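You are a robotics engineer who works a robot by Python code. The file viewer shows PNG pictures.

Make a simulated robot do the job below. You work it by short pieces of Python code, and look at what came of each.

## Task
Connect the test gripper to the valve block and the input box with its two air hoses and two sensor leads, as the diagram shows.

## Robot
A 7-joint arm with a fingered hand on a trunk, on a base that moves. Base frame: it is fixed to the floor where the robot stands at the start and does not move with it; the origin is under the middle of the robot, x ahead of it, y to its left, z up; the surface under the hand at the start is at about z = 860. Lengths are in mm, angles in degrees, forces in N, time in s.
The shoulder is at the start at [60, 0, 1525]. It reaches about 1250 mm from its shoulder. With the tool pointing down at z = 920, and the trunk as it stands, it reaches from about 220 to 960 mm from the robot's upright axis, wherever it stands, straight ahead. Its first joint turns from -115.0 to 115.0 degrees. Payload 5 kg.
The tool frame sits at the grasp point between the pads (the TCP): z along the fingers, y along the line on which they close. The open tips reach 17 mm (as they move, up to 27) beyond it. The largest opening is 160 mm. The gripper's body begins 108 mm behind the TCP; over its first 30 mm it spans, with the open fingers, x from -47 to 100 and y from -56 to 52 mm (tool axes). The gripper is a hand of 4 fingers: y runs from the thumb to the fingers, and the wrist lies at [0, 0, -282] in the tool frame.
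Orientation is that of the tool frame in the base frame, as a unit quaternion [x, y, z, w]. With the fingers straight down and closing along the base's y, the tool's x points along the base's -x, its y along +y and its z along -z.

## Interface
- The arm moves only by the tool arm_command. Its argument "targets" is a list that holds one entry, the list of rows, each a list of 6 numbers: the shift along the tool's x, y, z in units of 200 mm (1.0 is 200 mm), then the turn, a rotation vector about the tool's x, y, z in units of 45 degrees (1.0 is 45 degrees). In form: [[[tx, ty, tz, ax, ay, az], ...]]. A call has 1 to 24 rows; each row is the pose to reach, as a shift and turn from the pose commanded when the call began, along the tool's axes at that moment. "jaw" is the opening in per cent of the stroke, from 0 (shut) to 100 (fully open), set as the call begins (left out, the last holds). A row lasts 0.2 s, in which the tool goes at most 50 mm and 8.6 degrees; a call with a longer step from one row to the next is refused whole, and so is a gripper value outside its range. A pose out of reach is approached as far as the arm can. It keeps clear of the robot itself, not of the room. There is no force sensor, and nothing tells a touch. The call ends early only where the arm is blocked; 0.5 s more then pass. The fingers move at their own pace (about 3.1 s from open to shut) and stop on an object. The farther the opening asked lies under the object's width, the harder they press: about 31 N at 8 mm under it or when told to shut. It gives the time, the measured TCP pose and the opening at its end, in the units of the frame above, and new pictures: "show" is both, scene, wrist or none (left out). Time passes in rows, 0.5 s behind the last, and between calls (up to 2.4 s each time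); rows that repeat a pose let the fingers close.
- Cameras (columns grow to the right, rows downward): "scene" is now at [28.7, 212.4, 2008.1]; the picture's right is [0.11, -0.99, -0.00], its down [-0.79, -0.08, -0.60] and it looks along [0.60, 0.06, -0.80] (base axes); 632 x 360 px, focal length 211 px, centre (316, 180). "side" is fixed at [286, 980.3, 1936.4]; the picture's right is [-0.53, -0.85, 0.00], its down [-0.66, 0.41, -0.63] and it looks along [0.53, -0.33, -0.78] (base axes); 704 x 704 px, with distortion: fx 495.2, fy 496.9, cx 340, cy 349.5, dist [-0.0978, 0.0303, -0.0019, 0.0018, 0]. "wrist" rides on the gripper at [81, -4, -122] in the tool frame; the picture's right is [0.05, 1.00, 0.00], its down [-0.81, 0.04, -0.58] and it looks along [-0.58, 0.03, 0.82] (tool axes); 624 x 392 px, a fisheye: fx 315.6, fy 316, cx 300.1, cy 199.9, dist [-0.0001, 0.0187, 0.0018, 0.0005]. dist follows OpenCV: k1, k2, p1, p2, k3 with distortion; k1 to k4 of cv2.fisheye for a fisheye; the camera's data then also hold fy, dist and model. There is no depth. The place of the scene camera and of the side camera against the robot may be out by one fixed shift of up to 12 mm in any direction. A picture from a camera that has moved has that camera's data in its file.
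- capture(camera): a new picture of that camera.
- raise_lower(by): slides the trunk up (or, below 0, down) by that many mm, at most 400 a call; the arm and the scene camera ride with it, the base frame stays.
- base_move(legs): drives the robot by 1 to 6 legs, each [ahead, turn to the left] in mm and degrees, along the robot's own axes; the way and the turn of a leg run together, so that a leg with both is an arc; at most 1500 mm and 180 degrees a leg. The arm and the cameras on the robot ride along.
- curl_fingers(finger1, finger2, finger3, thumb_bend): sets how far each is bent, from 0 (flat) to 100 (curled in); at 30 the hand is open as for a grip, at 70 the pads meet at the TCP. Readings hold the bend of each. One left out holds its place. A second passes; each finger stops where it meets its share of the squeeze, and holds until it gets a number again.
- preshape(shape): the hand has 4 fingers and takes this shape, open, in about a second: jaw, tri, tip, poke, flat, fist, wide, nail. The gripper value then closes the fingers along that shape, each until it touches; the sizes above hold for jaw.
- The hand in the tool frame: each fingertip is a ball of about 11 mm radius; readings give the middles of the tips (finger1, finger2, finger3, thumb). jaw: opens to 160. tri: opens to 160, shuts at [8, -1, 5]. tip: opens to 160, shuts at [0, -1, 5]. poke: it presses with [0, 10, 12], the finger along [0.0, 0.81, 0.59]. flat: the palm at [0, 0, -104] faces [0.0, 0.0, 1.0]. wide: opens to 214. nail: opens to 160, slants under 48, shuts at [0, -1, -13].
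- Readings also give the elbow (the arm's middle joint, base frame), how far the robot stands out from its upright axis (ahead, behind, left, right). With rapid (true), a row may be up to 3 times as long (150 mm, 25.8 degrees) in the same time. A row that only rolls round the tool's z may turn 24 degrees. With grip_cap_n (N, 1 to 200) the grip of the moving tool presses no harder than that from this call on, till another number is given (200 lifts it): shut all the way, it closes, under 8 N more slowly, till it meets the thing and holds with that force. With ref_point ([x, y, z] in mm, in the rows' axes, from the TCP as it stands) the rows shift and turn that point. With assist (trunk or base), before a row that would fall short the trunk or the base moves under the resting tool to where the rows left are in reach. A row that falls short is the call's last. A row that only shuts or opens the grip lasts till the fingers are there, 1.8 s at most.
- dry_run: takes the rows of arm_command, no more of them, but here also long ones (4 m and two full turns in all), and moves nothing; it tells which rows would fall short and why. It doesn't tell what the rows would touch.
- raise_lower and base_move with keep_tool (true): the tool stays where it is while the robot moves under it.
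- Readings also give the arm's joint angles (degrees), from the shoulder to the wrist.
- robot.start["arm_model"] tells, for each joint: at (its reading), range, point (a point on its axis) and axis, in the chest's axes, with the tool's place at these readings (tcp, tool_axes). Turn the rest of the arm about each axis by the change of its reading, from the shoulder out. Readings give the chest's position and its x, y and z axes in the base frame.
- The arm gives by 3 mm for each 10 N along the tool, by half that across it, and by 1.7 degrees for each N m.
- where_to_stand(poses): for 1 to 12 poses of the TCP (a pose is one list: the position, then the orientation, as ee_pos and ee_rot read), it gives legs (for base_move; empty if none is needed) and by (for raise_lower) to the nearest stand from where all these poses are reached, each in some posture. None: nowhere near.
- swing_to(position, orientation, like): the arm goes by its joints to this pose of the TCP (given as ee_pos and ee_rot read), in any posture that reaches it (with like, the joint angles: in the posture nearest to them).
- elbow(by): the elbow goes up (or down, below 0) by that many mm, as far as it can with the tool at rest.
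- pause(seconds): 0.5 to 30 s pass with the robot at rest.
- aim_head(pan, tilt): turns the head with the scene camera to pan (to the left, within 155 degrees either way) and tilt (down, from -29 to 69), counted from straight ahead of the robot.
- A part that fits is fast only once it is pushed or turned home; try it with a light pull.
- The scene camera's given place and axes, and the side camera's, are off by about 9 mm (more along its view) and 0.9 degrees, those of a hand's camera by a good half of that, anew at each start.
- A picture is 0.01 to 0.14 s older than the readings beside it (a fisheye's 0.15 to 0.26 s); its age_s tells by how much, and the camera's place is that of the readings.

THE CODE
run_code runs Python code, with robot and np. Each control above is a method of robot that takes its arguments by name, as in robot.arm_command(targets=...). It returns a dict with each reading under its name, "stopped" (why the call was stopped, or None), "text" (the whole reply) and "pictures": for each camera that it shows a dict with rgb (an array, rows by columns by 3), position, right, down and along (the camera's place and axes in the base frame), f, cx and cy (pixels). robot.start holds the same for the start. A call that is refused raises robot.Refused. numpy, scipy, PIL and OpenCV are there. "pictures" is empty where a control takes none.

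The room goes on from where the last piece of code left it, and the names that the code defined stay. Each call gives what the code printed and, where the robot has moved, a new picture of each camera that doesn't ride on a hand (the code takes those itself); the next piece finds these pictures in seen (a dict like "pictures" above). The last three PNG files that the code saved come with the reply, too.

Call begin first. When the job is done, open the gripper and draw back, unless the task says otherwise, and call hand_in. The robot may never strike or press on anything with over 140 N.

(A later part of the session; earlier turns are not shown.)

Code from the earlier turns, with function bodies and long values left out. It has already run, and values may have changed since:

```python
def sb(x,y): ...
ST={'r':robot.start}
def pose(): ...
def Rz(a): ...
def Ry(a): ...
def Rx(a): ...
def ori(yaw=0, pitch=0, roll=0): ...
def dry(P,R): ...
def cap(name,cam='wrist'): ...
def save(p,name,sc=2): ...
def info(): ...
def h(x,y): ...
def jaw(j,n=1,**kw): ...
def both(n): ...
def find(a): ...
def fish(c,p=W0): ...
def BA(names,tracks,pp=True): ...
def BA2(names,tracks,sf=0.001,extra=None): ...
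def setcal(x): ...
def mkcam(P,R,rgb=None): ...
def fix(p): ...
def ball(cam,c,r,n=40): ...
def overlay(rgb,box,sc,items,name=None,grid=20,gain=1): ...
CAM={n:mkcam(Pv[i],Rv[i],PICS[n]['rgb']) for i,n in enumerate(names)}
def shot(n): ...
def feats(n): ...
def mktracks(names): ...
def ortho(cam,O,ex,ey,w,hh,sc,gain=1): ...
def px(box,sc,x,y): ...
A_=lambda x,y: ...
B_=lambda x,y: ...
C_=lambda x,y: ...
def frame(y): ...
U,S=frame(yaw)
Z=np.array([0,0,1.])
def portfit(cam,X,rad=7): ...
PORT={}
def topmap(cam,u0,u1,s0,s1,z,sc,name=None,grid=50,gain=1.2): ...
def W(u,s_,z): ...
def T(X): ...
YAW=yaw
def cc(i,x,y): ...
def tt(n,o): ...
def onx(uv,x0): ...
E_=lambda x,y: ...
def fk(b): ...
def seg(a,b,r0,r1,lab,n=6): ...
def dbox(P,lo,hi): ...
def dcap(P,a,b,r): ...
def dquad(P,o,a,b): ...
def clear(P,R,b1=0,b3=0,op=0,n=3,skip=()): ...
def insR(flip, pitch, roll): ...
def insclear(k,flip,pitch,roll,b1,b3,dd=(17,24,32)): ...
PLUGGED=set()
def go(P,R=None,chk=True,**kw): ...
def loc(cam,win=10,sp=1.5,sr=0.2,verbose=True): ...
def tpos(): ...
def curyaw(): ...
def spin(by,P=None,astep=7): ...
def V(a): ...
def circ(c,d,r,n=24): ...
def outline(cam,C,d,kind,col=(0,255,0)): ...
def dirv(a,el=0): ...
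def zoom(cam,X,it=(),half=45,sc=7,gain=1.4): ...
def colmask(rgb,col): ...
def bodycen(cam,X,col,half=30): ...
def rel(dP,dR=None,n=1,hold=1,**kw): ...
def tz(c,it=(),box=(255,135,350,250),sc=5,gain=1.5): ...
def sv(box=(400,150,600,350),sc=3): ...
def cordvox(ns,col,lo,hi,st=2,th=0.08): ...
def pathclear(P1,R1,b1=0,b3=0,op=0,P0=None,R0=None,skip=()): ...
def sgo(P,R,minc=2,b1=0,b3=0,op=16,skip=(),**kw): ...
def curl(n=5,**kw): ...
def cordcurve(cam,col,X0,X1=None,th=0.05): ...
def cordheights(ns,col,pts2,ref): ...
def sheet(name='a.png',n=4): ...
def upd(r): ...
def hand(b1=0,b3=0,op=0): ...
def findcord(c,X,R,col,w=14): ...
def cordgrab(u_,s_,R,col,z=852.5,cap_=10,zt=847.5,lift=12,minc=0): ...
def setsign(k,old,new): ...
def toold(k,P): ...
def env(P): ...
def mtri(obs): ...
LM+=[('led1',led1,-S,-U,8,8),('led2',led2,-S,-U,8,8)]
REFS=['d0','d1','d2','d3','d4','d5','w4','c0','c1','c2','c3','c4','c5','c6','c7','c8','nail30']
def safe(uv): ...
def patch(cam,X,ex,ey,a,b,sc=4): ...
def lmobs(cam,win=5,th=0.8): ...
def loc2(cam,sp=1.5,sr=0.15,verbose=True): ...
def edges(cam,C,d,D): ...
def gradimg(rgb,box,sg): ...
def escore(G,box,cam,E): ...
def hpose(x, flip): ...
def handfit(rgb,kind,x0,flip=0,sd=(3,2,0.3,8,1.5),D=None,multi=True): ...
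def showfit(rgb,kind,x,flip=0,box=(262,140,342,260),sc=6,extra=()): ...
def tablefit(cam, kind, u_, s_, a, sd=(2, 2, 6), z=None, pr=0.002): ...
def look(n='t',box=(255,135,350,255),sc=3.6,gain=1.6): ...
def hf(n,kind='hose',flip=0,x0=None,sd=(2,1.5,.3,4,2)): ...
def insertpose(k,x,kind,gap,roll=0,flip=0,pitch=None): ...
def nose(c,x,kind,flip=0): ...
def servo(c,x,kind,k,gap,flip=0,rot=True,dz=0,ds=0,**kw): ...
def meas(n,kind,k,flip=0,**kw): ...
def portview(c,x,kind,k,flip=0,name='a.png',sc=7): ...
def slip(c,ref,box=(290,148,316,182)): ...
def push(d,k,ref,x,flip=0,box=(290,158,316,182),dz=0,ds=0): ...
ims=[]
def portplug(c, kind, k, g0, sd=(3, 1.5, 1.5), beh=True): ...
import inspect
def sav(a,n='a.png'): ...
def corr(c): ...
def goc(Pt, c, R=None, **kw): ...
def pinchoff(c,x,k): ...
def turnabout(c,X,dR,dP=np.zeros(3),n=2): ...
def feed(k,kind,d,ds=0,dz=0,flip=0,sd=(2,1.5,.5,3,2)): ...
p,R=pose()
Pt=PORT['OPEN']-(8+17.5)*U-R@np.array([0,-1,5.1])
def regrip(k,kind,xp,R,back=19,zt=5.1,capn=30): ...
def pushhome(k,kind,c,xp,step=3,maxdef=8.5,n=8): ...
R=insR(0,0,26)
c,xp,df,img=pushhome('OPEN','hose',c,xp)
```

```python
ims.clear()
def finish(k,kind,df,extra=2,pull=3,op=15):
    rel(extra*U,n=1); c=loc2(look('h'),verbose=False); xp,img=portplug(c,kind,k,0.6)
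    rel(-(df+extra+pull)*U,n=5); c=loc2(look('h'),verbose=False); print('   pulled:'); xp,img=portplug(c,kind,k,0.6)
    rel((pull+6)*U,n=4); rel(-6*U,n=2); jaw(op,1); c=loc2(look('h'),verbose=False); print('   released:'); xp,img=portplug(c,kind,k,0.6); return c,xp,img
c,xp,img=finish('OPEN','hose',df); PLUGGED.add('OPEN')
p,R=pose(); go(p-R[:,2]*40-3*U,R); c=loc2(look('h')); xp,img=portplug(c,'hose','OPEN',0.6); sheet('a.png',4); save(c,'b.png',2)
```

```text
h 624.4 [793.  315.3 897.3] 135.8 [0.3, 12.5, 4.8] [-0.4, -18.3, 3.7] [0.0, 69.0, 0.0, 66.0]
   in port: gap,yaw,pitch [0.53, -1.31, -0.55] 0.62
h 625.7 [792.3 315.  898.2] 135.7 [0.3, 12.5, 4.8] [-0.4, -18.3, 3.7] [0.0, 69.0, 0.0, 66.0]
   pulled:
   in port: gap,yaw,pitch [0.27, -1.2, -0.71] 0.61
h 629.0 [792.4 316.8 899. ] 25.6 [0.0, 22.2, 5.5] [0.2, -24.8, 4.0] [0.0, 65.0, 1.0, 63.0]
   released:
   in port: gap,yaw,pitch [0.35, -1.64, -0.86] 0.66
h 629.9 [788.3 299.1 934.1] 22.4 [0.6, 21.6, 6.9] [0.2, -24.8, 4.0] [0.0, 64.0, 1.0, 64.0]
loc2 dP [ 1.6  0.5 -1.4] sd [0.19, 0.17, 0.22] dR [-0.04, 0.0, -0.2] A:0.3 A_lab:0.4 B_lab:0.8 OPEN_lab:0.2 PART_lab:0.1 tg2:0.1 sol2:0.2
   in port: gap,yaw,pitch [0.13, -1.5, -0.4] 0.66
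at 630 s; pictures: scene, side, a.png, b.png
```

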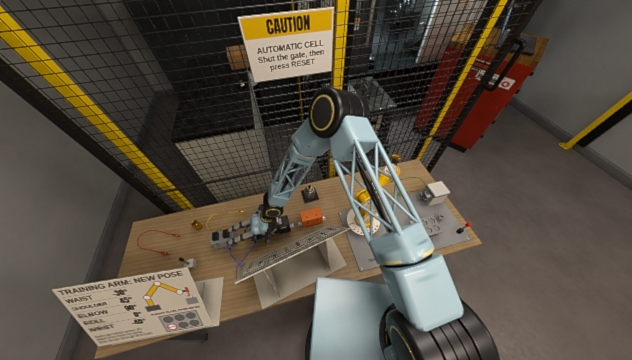

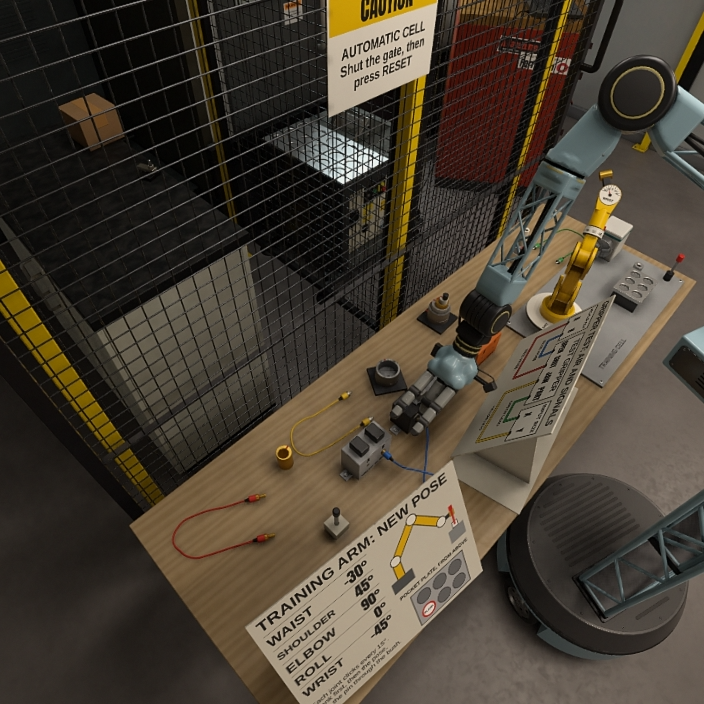

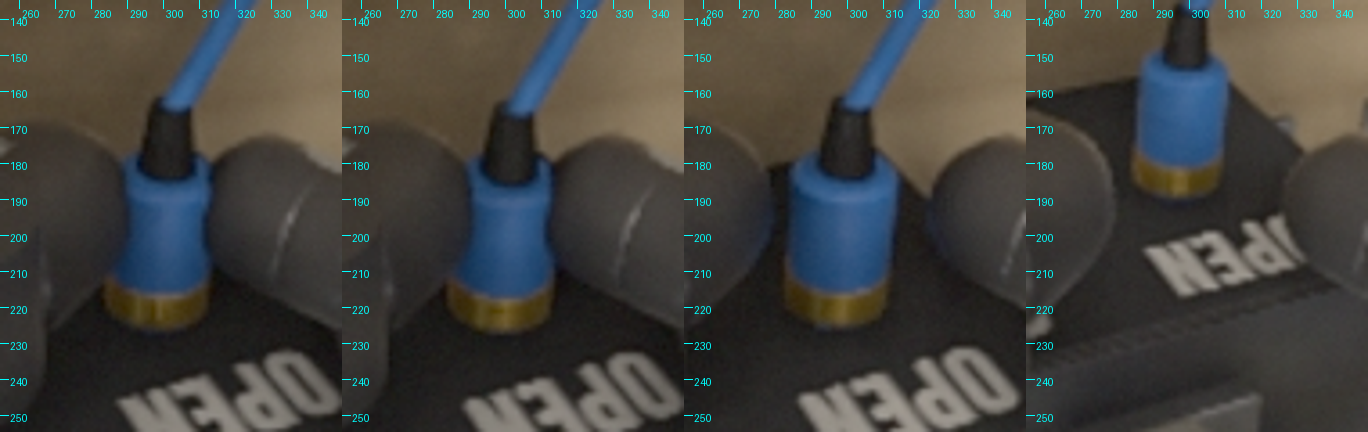

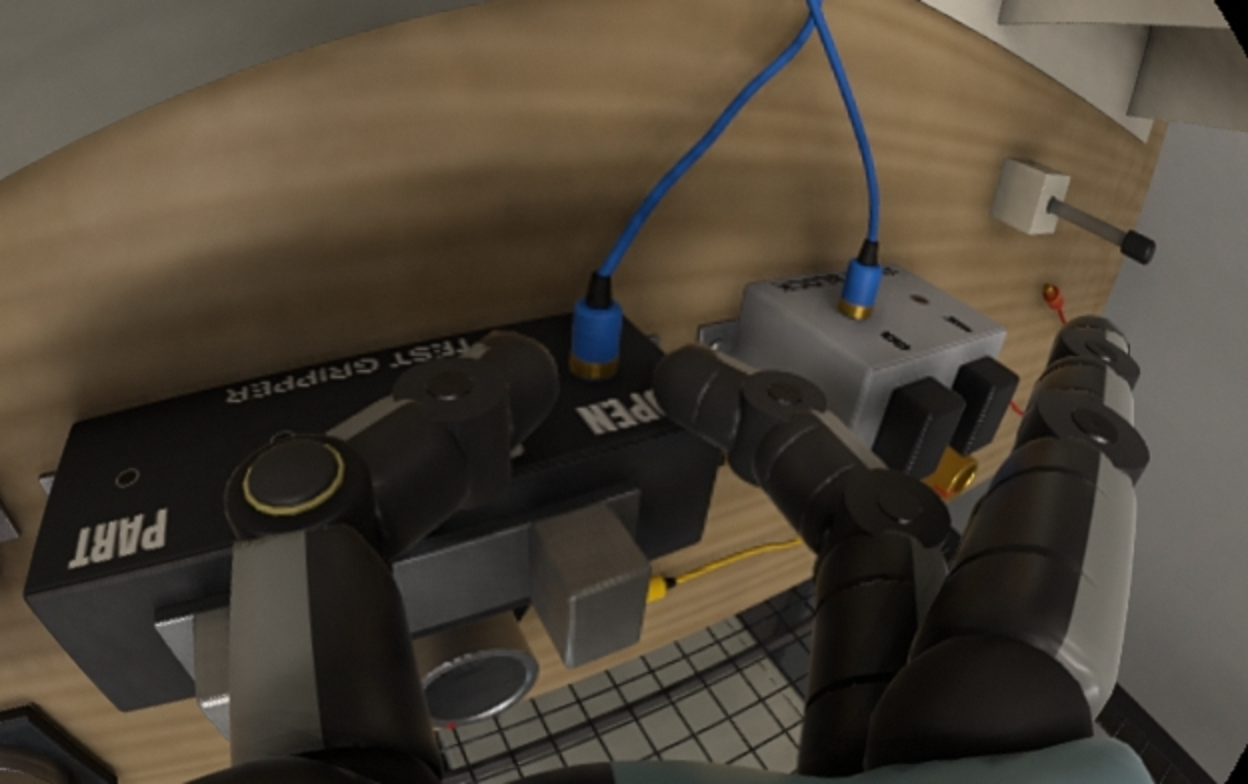

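```python
sgo(W(790,300,1030),insR(0,0,10),op=24,minc=4)
print({k:(T(v[0]) if hasattr(v[0],'shape') else v) for k,v in LM.items()} if isinstance(LM,dict) else LM)
def insc(k,flip,roll,b1=0,b3=0,pitch=0,yaw=0):
    R=Rz(yaw)@insR(flip,pitch,roll); o=[]
    for d,zt,op in ((16+9.5+6,9.5,14),(16+3,9.5,14),(19+6,5.1,24),(19,5.1,14)):
        o+=clear(PORT[k]-d*U-R@np.array([0,-.5,zt]),R,b1,b3,op,n=5)
    o=[q for q in sorted(o) if not(q[2] in('th','f2') and q[1] in('grip','inbox','valve') and q[0]>0)]
    return o[0]
for k in ('X','PART','Y','JAW'):
    print(k,[(roll,)+insc(k,1,roll) for roll in (-10,0,10,15,20,25,30,35,40,45)])
    PLUGGED.add(k)
PLUGGED-= {'X','PART','Y','JAW'}
```

```text
[('A', array([683.8, 657.3, 892.7]), array([ 0.2, -1. , -0. ]), array([-0., -0., -1.]), 8, 8), ('A_lab', array([683.8, 657.3, 917.7]), array([ 0.2, -1. , -0. ]), array([-0., -0., -1.]), 8, 10), ('B', array([694.7, 608.5, 892.7]), array([ 0.2, -1. , -0. ]), array([-0., -0., -1.]), 8, 8), ('B_lab', array([694.7, 608.5, 917.7]), array([ 0.2, -1. , -0. ]), array([-0., -0., -1.]), 8, 10), ('OPEN', array([721.9, 486.4, 892.7]), array([ 0.2, -1. , -0. ]), array([-0., -0., -1.]), 8, 8), ('OPEN_lab', array([721.9, 486.4, 917.7]), array([ 0.2, -1. , -0. ]), array([-0., -0., -1.]), 17, 10), ('SHUT', array([732.8, 437.6, 892.7]), array([ 0.2, -1. , -0. ]), array([-0., -0., -1.]), 8, 8), ('SHUT_lab', array([732.8, 437.6, 917.7]), array([ 0.2, -1. , -0. ]), array([-0., -0., -1.]), 17, 10), ('JAW', array([743.7, 388.8, 892.7]), array([ 0.2, -1. , -0. ]), array([-0., -0., -1.]), 8, 8), ('JAW_lab', array([743.7, 388.8, 917.7]), array([ 0.2, -1. , -0. ]), array([-0., -0., -1.]), 17, 10), ('PART', array([754.7, 339.9, 892.7]), array([ 0.2, -1. , -0. ]), array([-0., -0., -1.]), 8, 8), ('PART_lab', array([754.7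, 339.9, 917.7]), array([ 0.2, -1. , -0. ]), array([-0., -0., -1.]), 17, 10), ('X', array([781.9, 217.9, 892.7]), array([ 0.2, -1. , -0. ]), array([-0., -0., -1.]), 8, 8), ('X_lab', array([781.9, 217.9, 917.7]), array([ 0.2, -1. , -0. ]), array([-0., -0., -1.]), 8, 10), ('Y', array([792.8, 169.1, 892.7]), array([ 0.2, -1. , -0. ]), array([-0., -0., -1.]), 8, 8), ('Y_lab', array([792.8, 169.1, 917.7]), array([ 0.2, -1. , -0. ]), array([-0., -0., -1.]), 8, 10), ('vb', array([685. , 651.9, 862. ]), array([ 0.2, -1. , -0. ]), array([-0., -0., -1.]), 20, 7), ('vb2', array([693.5, 613.9, 862. ]), array([ 0.2, -1. , -0. ]), array([-0., -0., -1.]), 20, 7), ('tg', array([734. , 432.4, 862. ]), array([ 0.2, -1. , -0. ]), array([-0., -0., -1.]), 20, 7), ('tg2', array([742.7, 393.3, 862. ]), array([ 0.2, -1. , -0. ]), array([-0., -0., -1.]), 20, 7), ('ib', array([787.4, 193.2, 862. ]), array([ 0.2, -1. , -0. ]), array([-0., -0., -1.]), 30, 7), ('led1', array([811.4, 172.8, 930.9]), array([ 0.2, -1. , -0. ]), array([-1. , -0.2, -0. ]), 8, 8), ('led2', array([801.9, 223. , 927.2]), array([ 0.2, -1. , -0. ]), array([-1. , -0.2, -0. ]), 8, 8), ('t1', array([733.2, 575.6, 853. ]), array([ 0.2, -1. , -0. ]), array([-1. , -0.2, -0. ]), 13, 15), ('t2', array([742.8, 532.7, 853. ]), array([ 0.2, -1. , -0. ]), array([-1. , -0.2, -0. ]), 13, 15), ('t3', array([793.1, 307.2, 853. ]), array([ 0.2, -1. , -0. ]), array([-1. , -0.2, -0. ]), 13, 15), ('t4', array([802.8, 263.8, 853. ]), array([ 0.2, -1. , -0. ]), array([-1. , -0.2, -0. ]), 13, 15), ('t5', array([831.2, 136.4, 853. ]), array([ 0.2, -1. , -0. ]), array([-1. , -0.2, -0. ]), 13, 15), ('t6', array([704.8, 702.5, 853. ]), array([ 0.2, -1. , -0. ]), array([-1. , -0.2, -0. ]), 13, 15), ('sol1', array([724.4, 615.1, 952. ]), array([ 0.2, -1.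 , -0. ]), array([-1. , -0.2, -0. ]), 19, 25), ('sol2', array([713.5, 663.9, 952. ]), array([ 0.2, -1. , -0. ]), array([-1. , -0.2, -0. ]), 19, 25)]
X [(-10, -10.0, 'sign', 'f3'), (0, -8.0, 'sign', 'f3'), (10, -5.4, 'sign', 'f3'), (15, -4.3, 'sign', 'f3'), (20, -2.1, 'sign', 'f3'), (25, 0.4, 'sign', 'f3'), (30, 3.9, 'sign', 'f3'), (35, 9.3, 'sign', 'f3'), (40, 7.0, 'jaws', 'palm'), (45, -6.5, 'jaws', 'palm')]
PART [(-10, -22.0, 'inbox', 'f1'), (0, -21.6, 'inbox', 'f1'), (10, -5.1, 'inbox', 'f1'), (15, 5.3, 'inbox', 'f1'), (20, 12.1, 'sign', 'f3'), (25, 14.5, 'jaws', 'palm'), (30, 3.1, 'jaws', 'palm'), (35, -8.0, 'jaws', 'palm'), (40, -16.8, 'jaws', 'palm'), (45, -17.6, 'jaws', 'palm')]
Y [(-10, -0.5, 'plugX', 'th'), (0, -3.3, 'plugX', 'th'), (10, -7.4, 'plugX', 'th'), (15, -9.6, 'plugX', 'th'), (20, -12.3, 'plugX', 'th'), (25, -14.5, 'plugX', 'th'), (30, -16.2, 'plugX', 'th'), (35, -19.6, 'plugX', 'th'), (40, -18.2, 'plugX', 'th'), (45, -15.5, 'plugX', 'th')]
JAW [(-10, -10.1, 'plugPART', 'f2'), (0, -4.7, 'plugPART', 'f2'), (10, 0.1, 'plugPART', 'f2'), (15, 2.0, 'plugPART', 'f2'), (20, 3.7, 'plugPART', 'f2'), (25, 5.1, 'plugPART', 'f2'), (30, 2.5, 'jaws', 'palm'), (35, 0.7, 'plugOPEN', 'th'), (40, -3.3, 'plugOPEN', 'th'), (45, -6.7, 'plugOPEN', 'th')]
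at 631 s; pictures: scene, side
```

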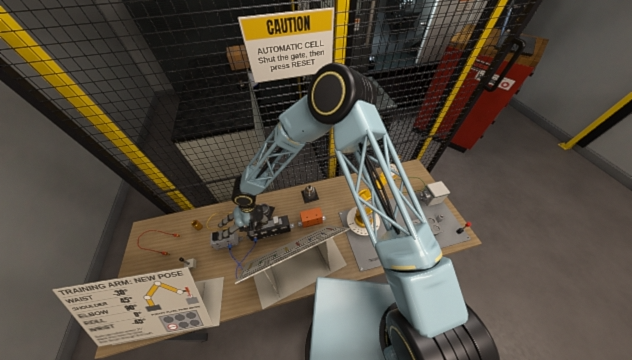

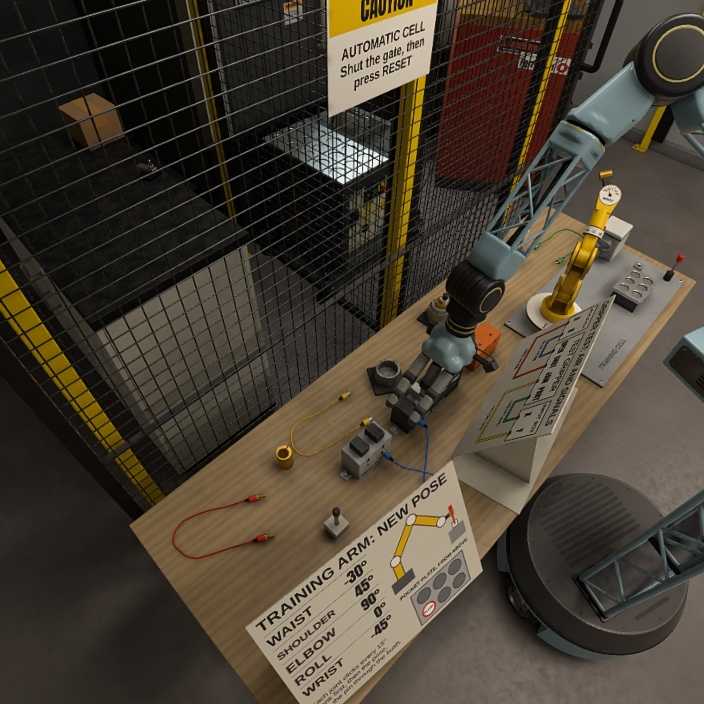

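```python
def insc(k,flip,roll,b1=0,b3=0,pitch=0,yaw=0,n=2,ln=9.5):
    R=Rz(yaw)@insR(flip,pitch,roll); o=[]
    for d,zt,op in ((16+ln+6,9.5,0),(16+3,9.5,0),(19+6,5.1,8),(19,5.1,8)):
        o+=clear(PORT[k]-d*U-R@np.array([0,-.5,zt]),R,b1,b3,op,n=6)
    o=[q for q in sorted(o) if not(q[2] in('th','f2') and q[1] in('grip','inbox','valve') and q[0]>0)]
    out=[]
    for q in o:
        if q[1] not in [p[1] for p in out]: out.append(q)
    return out[:n]
for k,rs in (('X',(30,33,36,38,40)),('PART',(15,20,23,25)),('Y',(-20,-10,0,10,20,30)),('JAW',(5,10,15,20,25))):
    for roll in rs: print(k,roll,insc(k,1,roll,n=3))
    PLUGGED.add(k)
for roll in (-5,0,5,10,15): print('SHUT',roll,insc('SHUT',0,roll,n=3,ln=17),insc('SHUT',1,roll+10,n=2,ln=17))
PLUGGED-= {'X','PART','Y','JAW'}
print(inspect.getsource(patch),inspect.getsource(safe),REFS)
```

```text
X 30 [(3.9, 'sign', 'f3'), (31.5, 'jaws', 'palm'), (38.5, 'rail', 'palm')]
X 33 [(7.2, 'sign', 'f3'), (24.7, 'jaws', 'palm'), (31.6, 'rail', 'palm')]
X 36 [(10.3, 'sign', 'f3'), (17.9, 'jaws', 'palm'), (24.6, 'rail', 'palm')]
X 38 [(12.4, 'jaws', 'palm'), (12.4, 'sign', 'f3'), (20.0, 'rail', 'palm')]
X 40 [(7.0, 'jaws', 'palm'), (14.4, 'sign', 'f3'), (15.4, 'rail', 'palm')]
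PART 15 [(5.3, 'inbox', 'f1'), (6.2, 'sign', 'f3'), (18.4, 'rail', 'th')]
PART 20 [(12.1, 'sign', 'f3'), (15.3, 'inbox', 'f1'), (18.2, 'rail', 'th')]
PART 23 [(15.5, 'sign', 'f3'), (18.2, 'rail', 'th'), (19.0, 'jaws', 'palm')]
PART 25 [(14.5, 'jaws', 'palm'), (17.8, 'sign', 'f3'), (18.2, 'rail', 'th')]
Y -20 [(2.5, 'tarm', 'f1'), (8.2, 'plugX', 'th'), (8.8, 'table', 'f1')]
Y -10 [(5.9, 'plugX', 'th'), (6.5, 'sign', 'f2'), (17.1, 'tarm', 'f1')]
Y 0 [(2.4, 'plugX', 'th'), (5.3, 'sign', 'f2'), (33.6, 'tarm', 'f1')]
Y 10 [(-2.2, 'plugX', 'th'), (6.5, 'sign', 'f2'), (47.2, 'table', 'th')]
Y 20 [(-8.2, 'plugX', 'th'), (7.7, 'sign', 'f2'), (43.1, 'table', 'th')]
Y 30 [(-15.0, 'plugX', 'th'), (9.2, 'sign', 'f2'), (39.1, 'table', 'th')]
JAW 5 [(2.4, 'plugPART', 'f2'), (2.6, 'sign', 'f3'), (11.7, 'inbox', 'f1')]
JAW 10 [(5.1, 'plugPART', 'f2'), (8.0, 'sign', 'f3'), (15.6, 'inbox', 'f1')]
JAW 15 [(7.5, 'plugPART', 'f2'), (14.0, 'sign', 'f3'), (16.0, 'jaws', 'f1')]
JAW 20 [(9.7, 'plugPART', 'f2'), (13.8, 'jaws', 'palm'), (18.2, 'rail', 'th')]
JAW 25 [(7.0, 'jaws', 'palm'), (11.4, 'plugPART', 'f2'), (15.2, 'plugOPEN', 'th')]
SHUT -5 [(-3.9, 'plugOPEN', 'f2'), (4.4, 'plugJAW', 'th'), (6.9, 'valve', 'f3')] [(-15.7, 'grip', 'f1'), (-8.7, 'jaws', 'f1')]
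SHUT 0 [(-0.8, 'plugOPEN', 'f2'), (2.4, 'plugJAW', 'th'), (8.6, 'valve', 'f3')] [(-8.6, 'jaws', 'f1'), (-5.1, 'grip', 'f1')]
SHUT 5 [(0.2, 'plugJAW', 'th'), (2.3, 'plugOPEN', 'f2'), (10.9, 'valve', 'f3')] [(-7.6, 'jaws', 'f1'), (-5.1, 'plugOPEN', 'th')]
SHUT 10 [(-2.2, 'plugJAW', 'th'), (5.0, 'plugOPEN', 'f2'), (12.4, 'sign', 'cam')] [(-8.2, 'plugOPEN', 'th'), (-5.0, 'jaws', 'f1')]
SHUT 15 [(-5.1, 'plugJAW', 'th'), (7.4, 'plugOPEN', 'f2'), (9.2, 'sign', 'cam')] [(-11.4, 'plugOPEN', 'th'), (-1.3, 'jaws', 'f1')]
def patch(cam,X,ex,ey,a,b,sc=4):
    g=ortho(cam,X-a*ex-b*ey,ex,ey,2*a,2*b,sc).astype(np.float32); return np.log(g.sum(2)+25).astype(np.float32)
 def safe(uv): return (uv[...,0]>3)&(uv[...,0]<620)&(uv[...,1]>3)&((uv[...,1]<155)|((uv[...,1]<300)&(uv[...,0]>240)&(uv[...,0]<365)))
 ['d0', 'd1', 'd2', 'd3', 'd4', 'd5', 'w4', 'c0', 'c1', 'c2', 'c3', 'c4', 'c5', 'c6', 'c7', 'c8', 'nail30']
at 631 s; pictures: none, as the robot has not moved
```

```python
info()
sgo(W(830,220,1060),V(0),op=8,minc=10); 
for a in (-60,-120,-180): sgo(W(830,200,1060),V(a),op=8,minc=10)
info()
R=insR(1,0,22); P=PORT['PART']-28*U-R@np.array([0,0,9.5])
sgo(P+90*Z,R,op=8,minc=8,hold=2); shot('n0'); sgo(P+10*Z,R,op=8,minc=6,hold=2); c=shot('n1'); info(); save(CAM['n0'],'a.png',2); save(c,'b.png',2)
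```

```text
pos [707.2, 465.2, 1029.0] rot [-0.108, 0.99, 0.085, -0.012] w 22.0 J [-23.0, 58.1, 40.9, 107.9, -58.0, 29.6, -10.3] elbow [703.6, 109.0, 1651.0] base [226.6, -25.0, -7.0] chest [229.3, -29.8, 1415.2]
pos [767.1, 375.7, 1059.7] rot [0.994, 0.109, 0.0, 0.0] w 22.0 J [-47.2, 45.4, 1.4, 108.0, -2.2, 26.7, 120.1] elbow [584.8, 208.6, 1734.7] base [226.6, -25.0, -7.0] chest [229.8, -28.5, 1414.8]
pos [725.0, 336.4, 911.0] rot [0.976, 0.108, 0.02, 0.19] w 22.0 J [-67.5, 64.1, -14.0, 101.1, -8.2, 30.1, 137.3] elbow [530.7, 362.2, 1594.4] base [226.6, -25.0, -7.0] chest [230.9, -29.4, 1415.6]
at 641 s; pictures: scene, side, a.png, b.png
```

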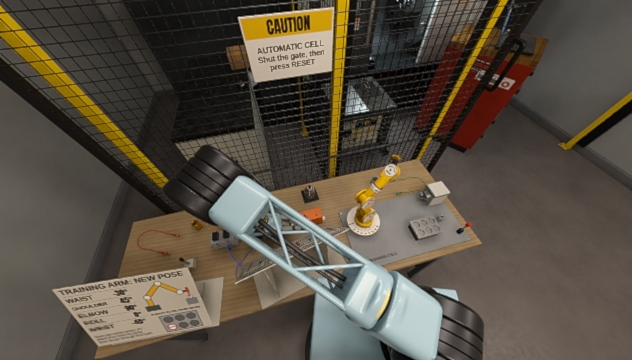

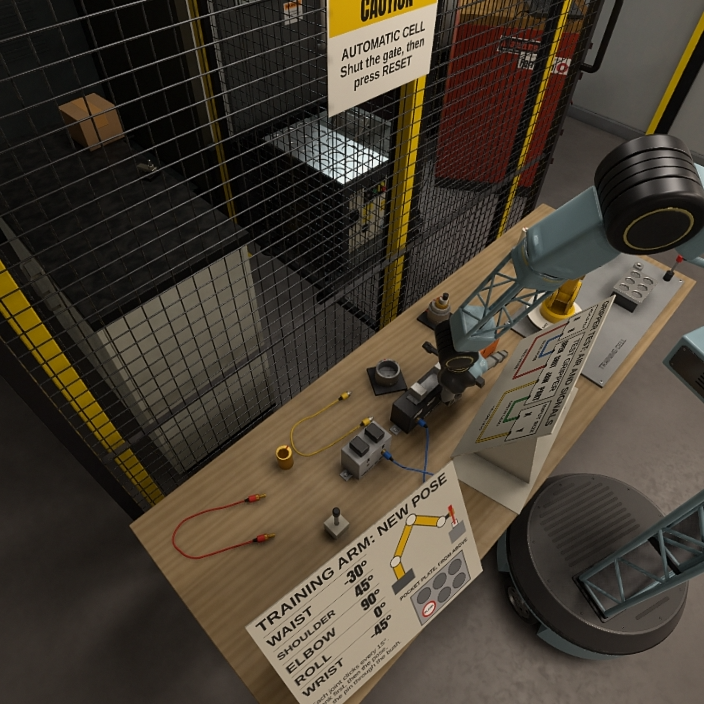

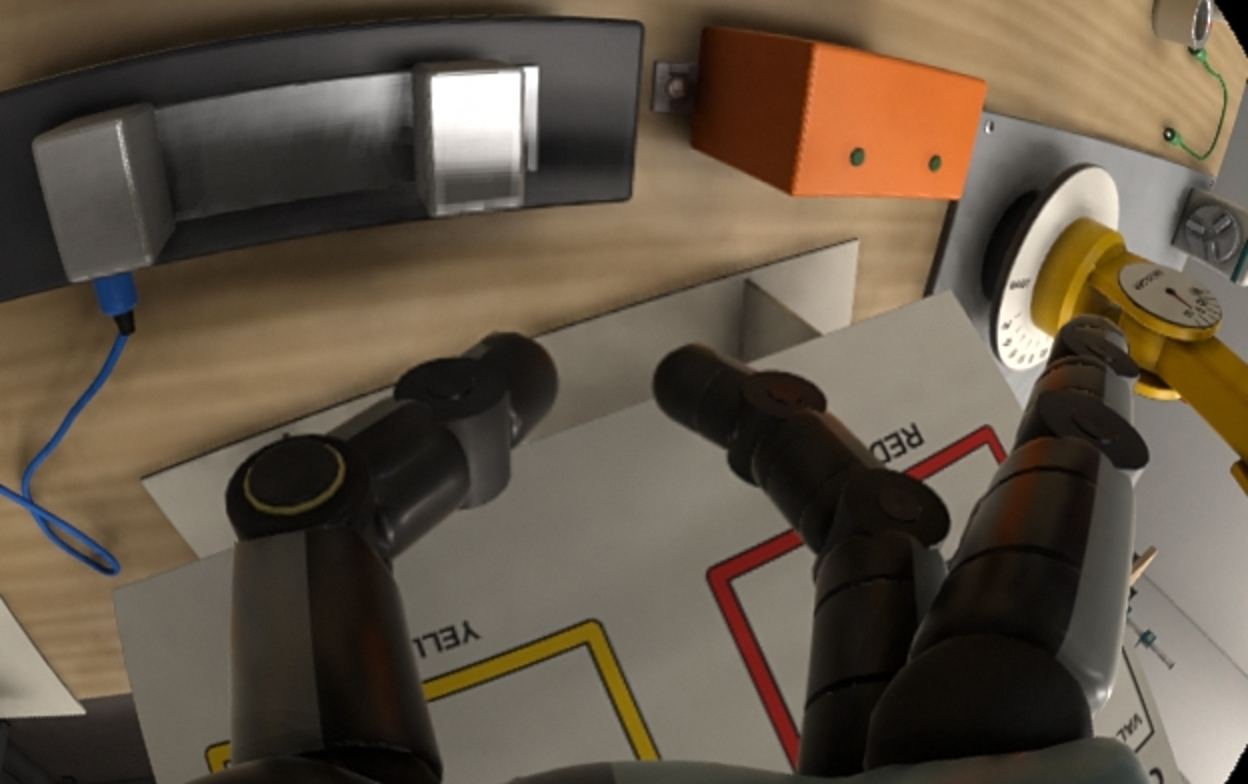

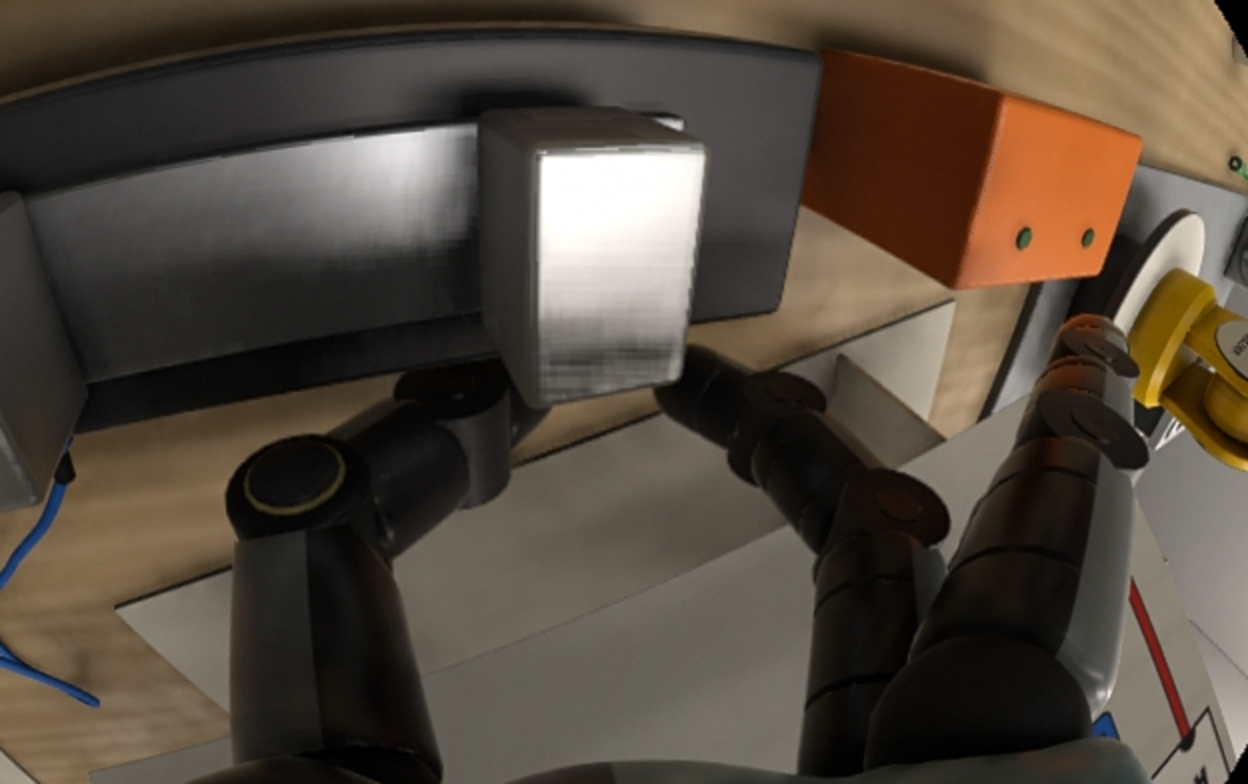

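```python
ROLL=dict(PART=22,JAW=18,X=37,Y=-7)
def ipose(k,d=28,dz=0): 
    R=insR(1,0,ROLL[k]); return PORT[k]-d*U-R@np.array([0,0,9.5])+dz*Z,R
kw=dict(op=8,minc=5)
sgo(*ipose('PART',28,50),hold=2,**kw); shot('n2')
sgo(*ipose('PART',24,90),**kw)
sgo(*ipose('JAW',28,90),hold=2,**kw); shot('n3'); sgo(*ipose('JAW',28,8),hold=2,**kw); shot('n4'); sgo(*ipose('JAW',24,100),**kw)
sgo(*ipose('X',24,100),hold=2,**kw); shot('n5'); sgo(*ipose('X',26,45),hold=2,**kw); shot('n6'); sgo(*ipose('X',26,5),hold=2,**kw); shot('n7'); info()
sav(np.vstack([CAM['n4']['rgb'],CAM['n7']['rgb']]).repeat(2,0).repeat(2,1))
```

```text
pos [756.7, 218.0, 905.8] rot [0.942, 0.104, 0.036, 0.316] w 22.0 J [-69.9, 69.6, -21.9, 103.2, -14.9, 33.6, 141.8] elbow [525.3, 381.5, 1550.6] base [226.6, -25.0, -7.0] chest [229.7, -29.7, 1415.0]
at 650 s; pictures: scene, side, a.png
```

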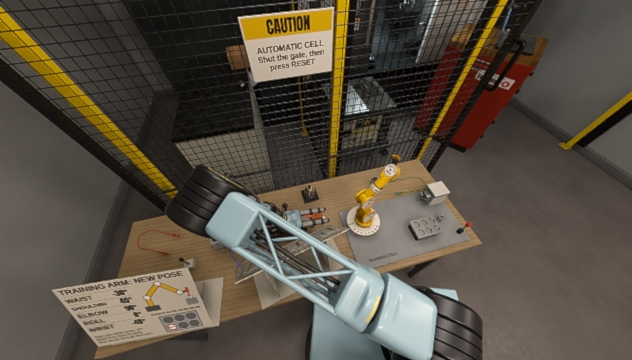

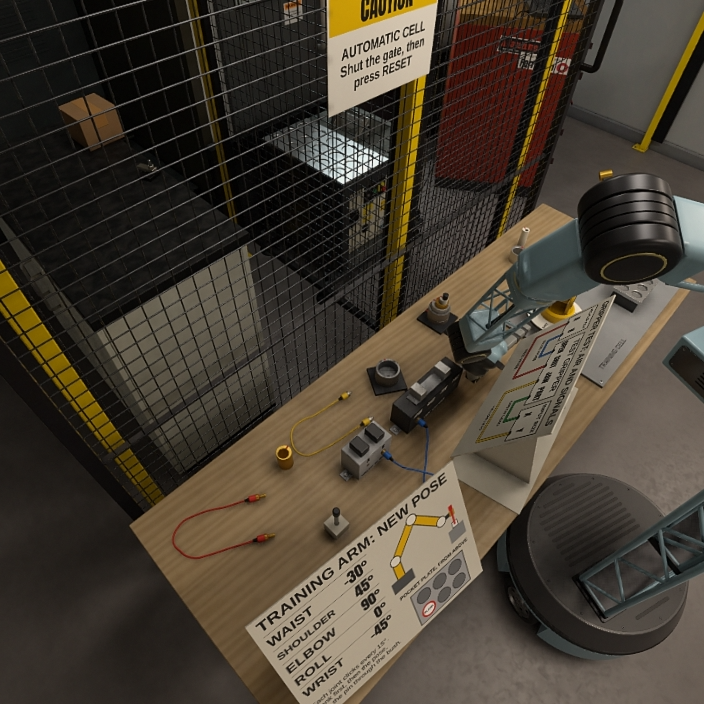

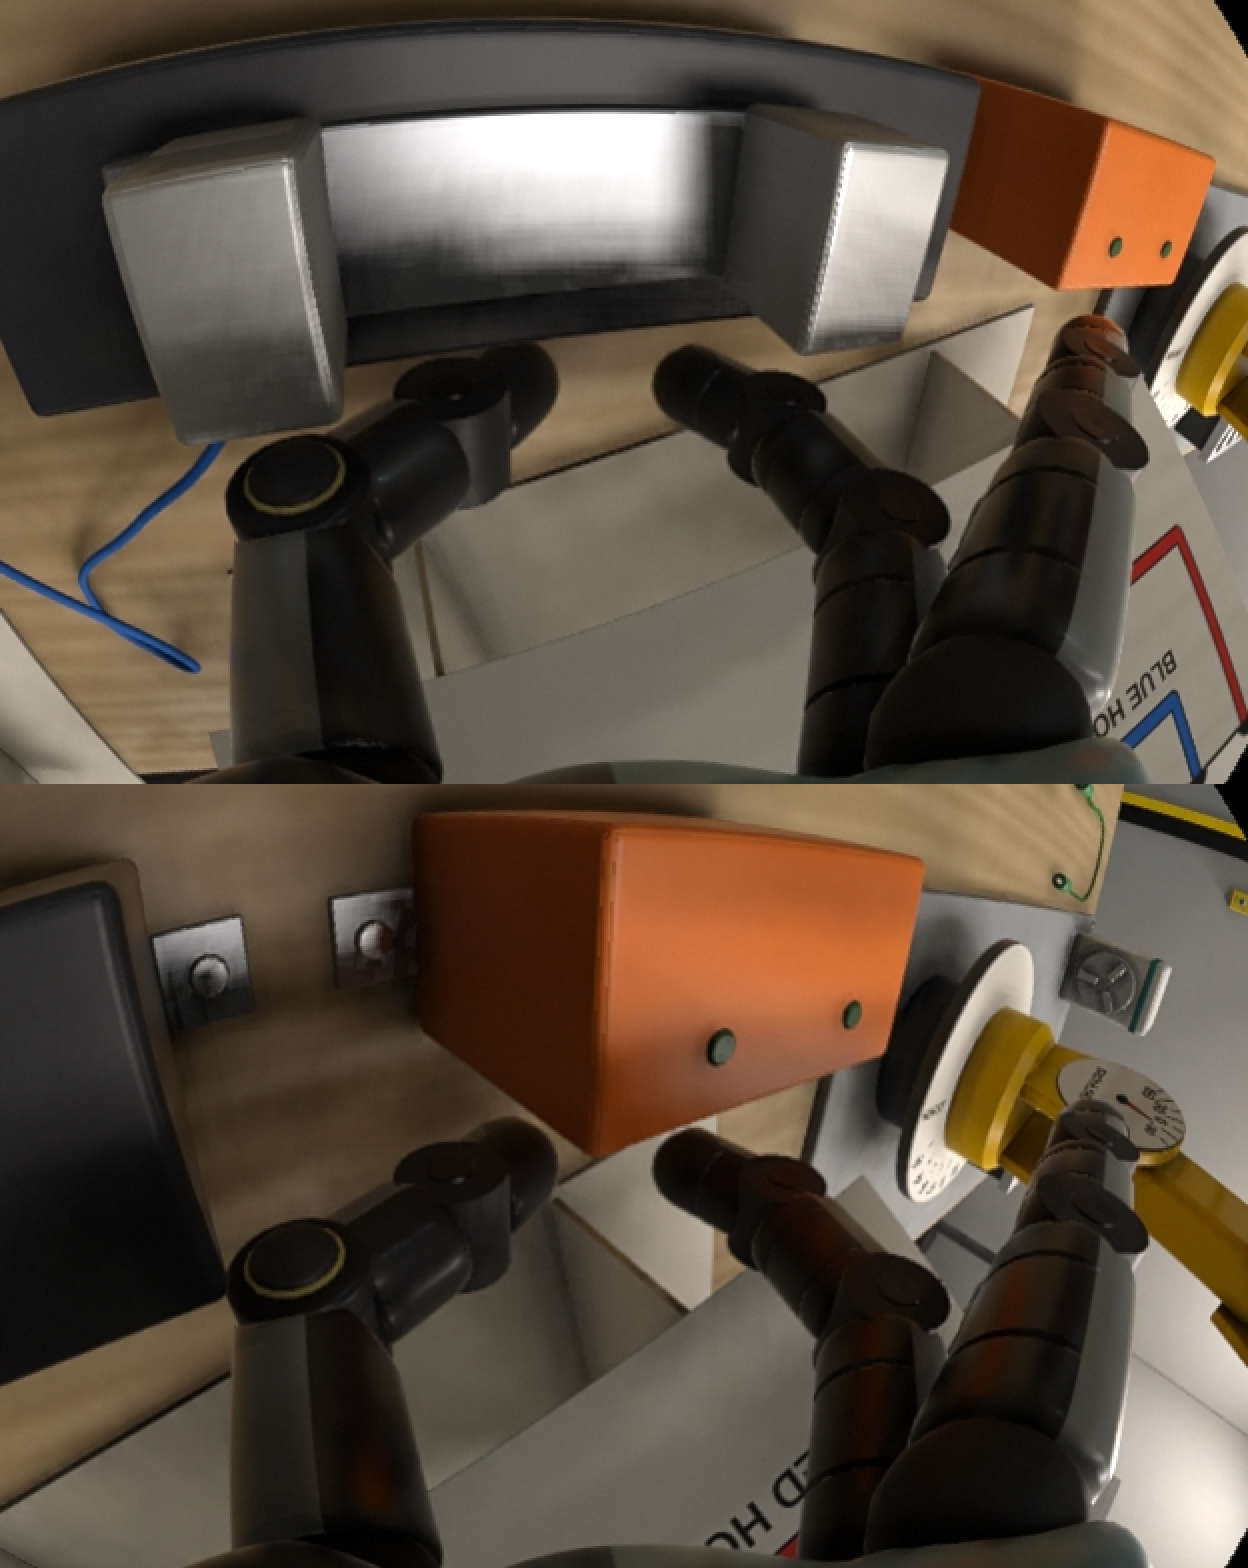

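```python
kw=dict(op=8,minc=5)
sgo(*ipose('X',22,110),**kw); print(pathclear(*ipose('Y',22,110),op=8))
sgo(*ipose('Y',22,110),hold=2,**kw); shot('n8'); info(); sgo(*ipose('Y',24,45),hold=2,**kw); shot('n9'); sgo(*ipose('Y',26,3),hold=2,**kw); shot('n10'); info()
sav(np.vstack([CAM['n8']['rgb'],CAM['n10']['rgb']]).repeat(2,0).repeat(2,1))
```

```text
(41.8, 'tarm', 'f3', np.float64(1.0))
pos [773.5, 162.9, 1013.5] rot [0.992, 0.109, -0.004, -0.063] w 22.0 J [-18.3, 45.6, 9.0, 123.7, 4.3, 10.2, 90.4] elbow [671.1, 44.3, 1734.7] base [226.6, -25.0, -7.0] chest [229.5, -30.8, 1412.8]
pos [766.2, 162.3, 907.0] rot [0.992, 0.109, -0.008, -0.062] w 22.0 J [-19.0, 58.2, 8.1, 119.3, 4.8, 2.4, 88.4] elbow [727.0, 56.8, 1639.2] base [226.6, -25.0, -7.0] chest [230.2, -30.6, 1415.0]
at 655 s; pictures: scene, side, a.png
```

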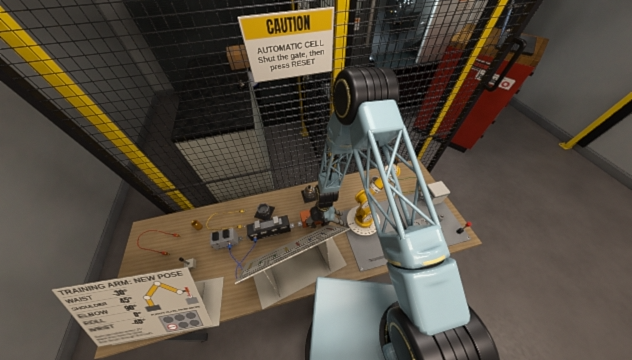

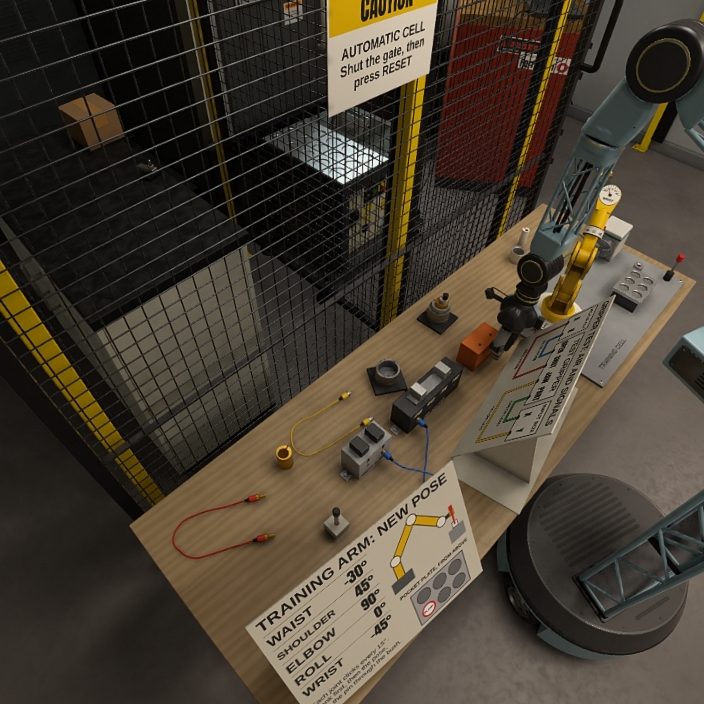

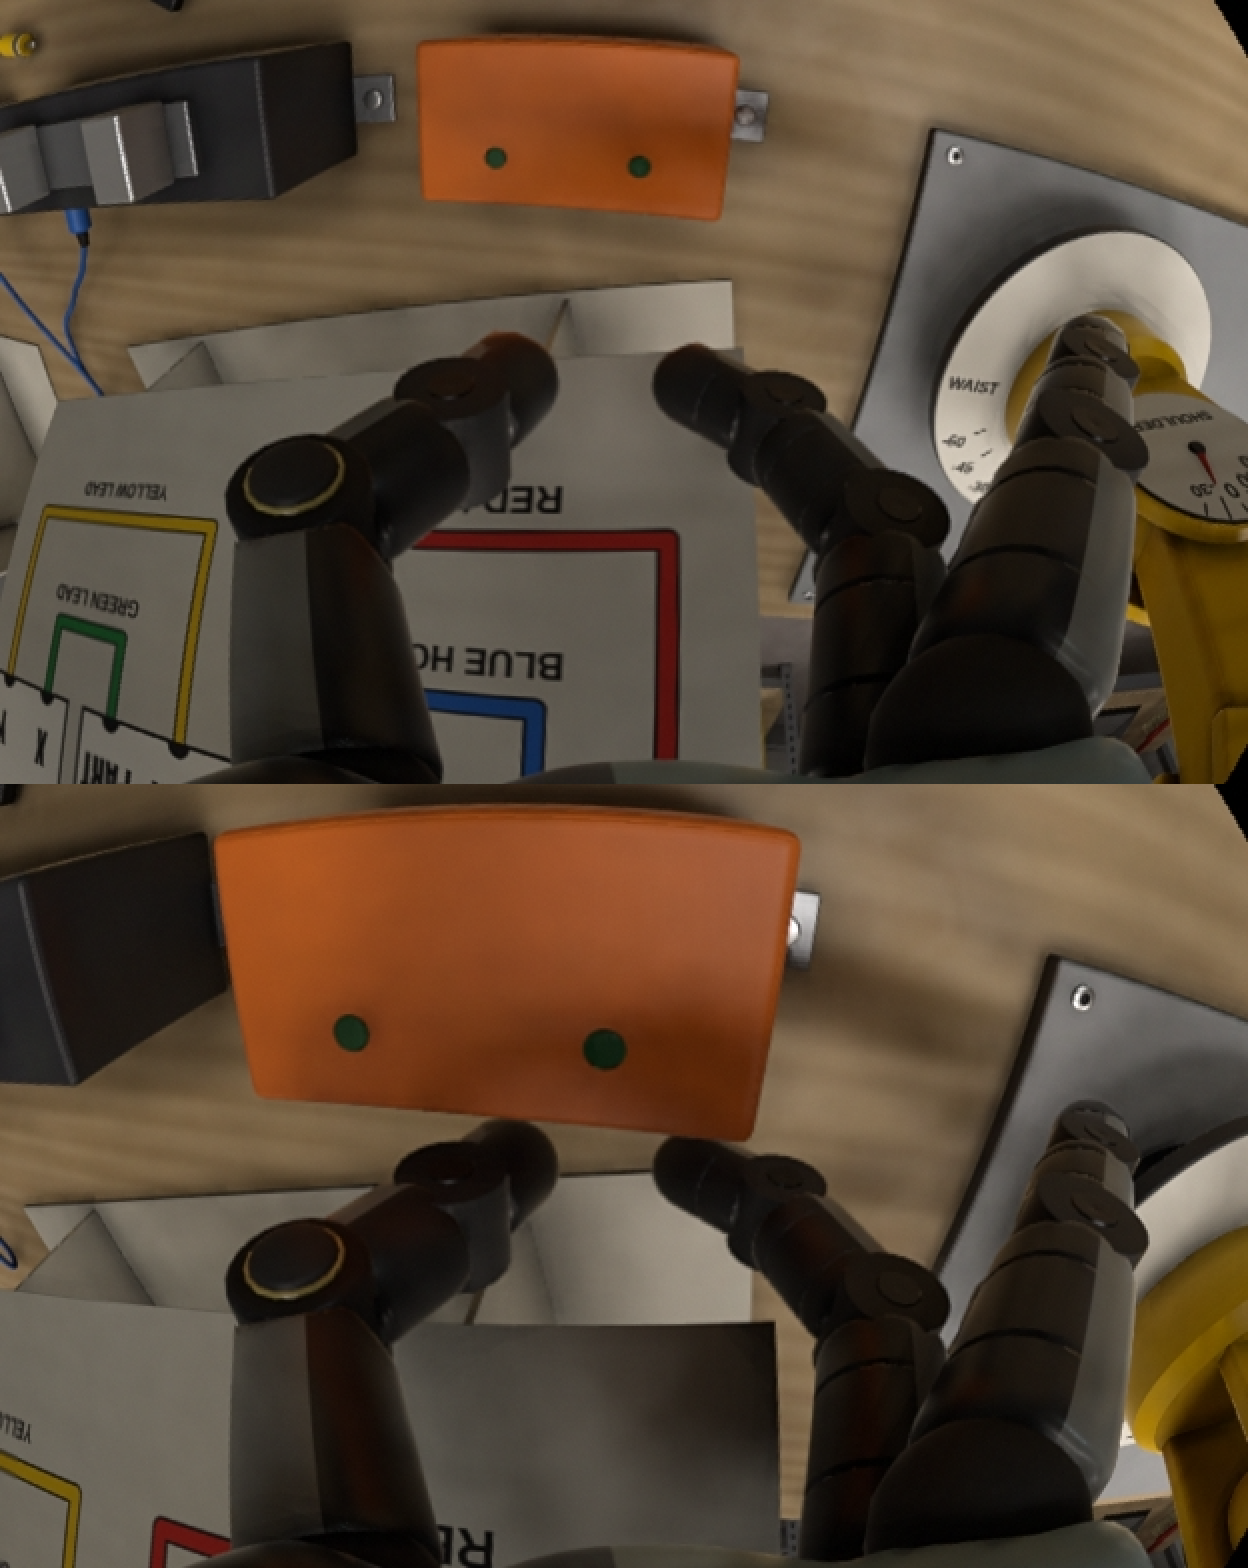

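```python
kw=dict(op=8,minc=6)
sgo(*ipose('Y',20,130),**kw); sgo(W(820,100,1050),V(-180),**kw)
for a in (-120,-60,0): sgo(W(820,100,1050),V(a),**kw)
views=[(W(800,0,965),V(0)),(W(795,70,960),V(0)),(W(790,150,985),V(0)),(W(785,230,1000),V(0)),(W(790,200,990),ori(YAW+25,12,0)),(W(800,30,975),ori(YAW-25,8,10))]
for i,(P,R) in enumerate(views): print(i,clear(P,R,0,0,8,2))
for i,(P,R) in enumerate(views):
    try:
        sgo(pose()[0]*[1,1,0]+1030*Z,pose()[1],**kw); sgo(P*[1,1,0]+1030*Z,R,**kw); sgo(P,R,hold=2,**kw); shot('e%d'%i)
    except RuntimeError as e: print(i,e)
sav(np.vstack([np.hstack([CAM['e%d'%i]['rgb'] for i in (j,j+1)]) for j in (0,2,4) if 'e%d'%j in CAM and 'e%d'%(j+1) in CAM]))
```

```text
0 [(19.6, 'inbox', 'f2'), (31.8, 'sign', 'cam')]
1 [(-2.5, 'jaws', 'f3'), (18.1, 'inbox', 'th')]
2 [(22.7, 'jaws', 'f3'), (41.3, 'rail', 'f2')]
3 [(35.8, 'jaws', 'th'), (56.1, 'rail', 'f2')]
4 [(18.0, 'jaws', 'th'), (34.6, 'sign', 'f1')]
5 [(22.1, 'sign', 'cam'), (29.4, 'inbox', 'th')]
1 clearance (-2.5, 'jaws', 'f3', np.float64(1.0))
go: off by [-3.5  1.4 -1. ]
at 683 s; pictures: scene, side, a.png
```

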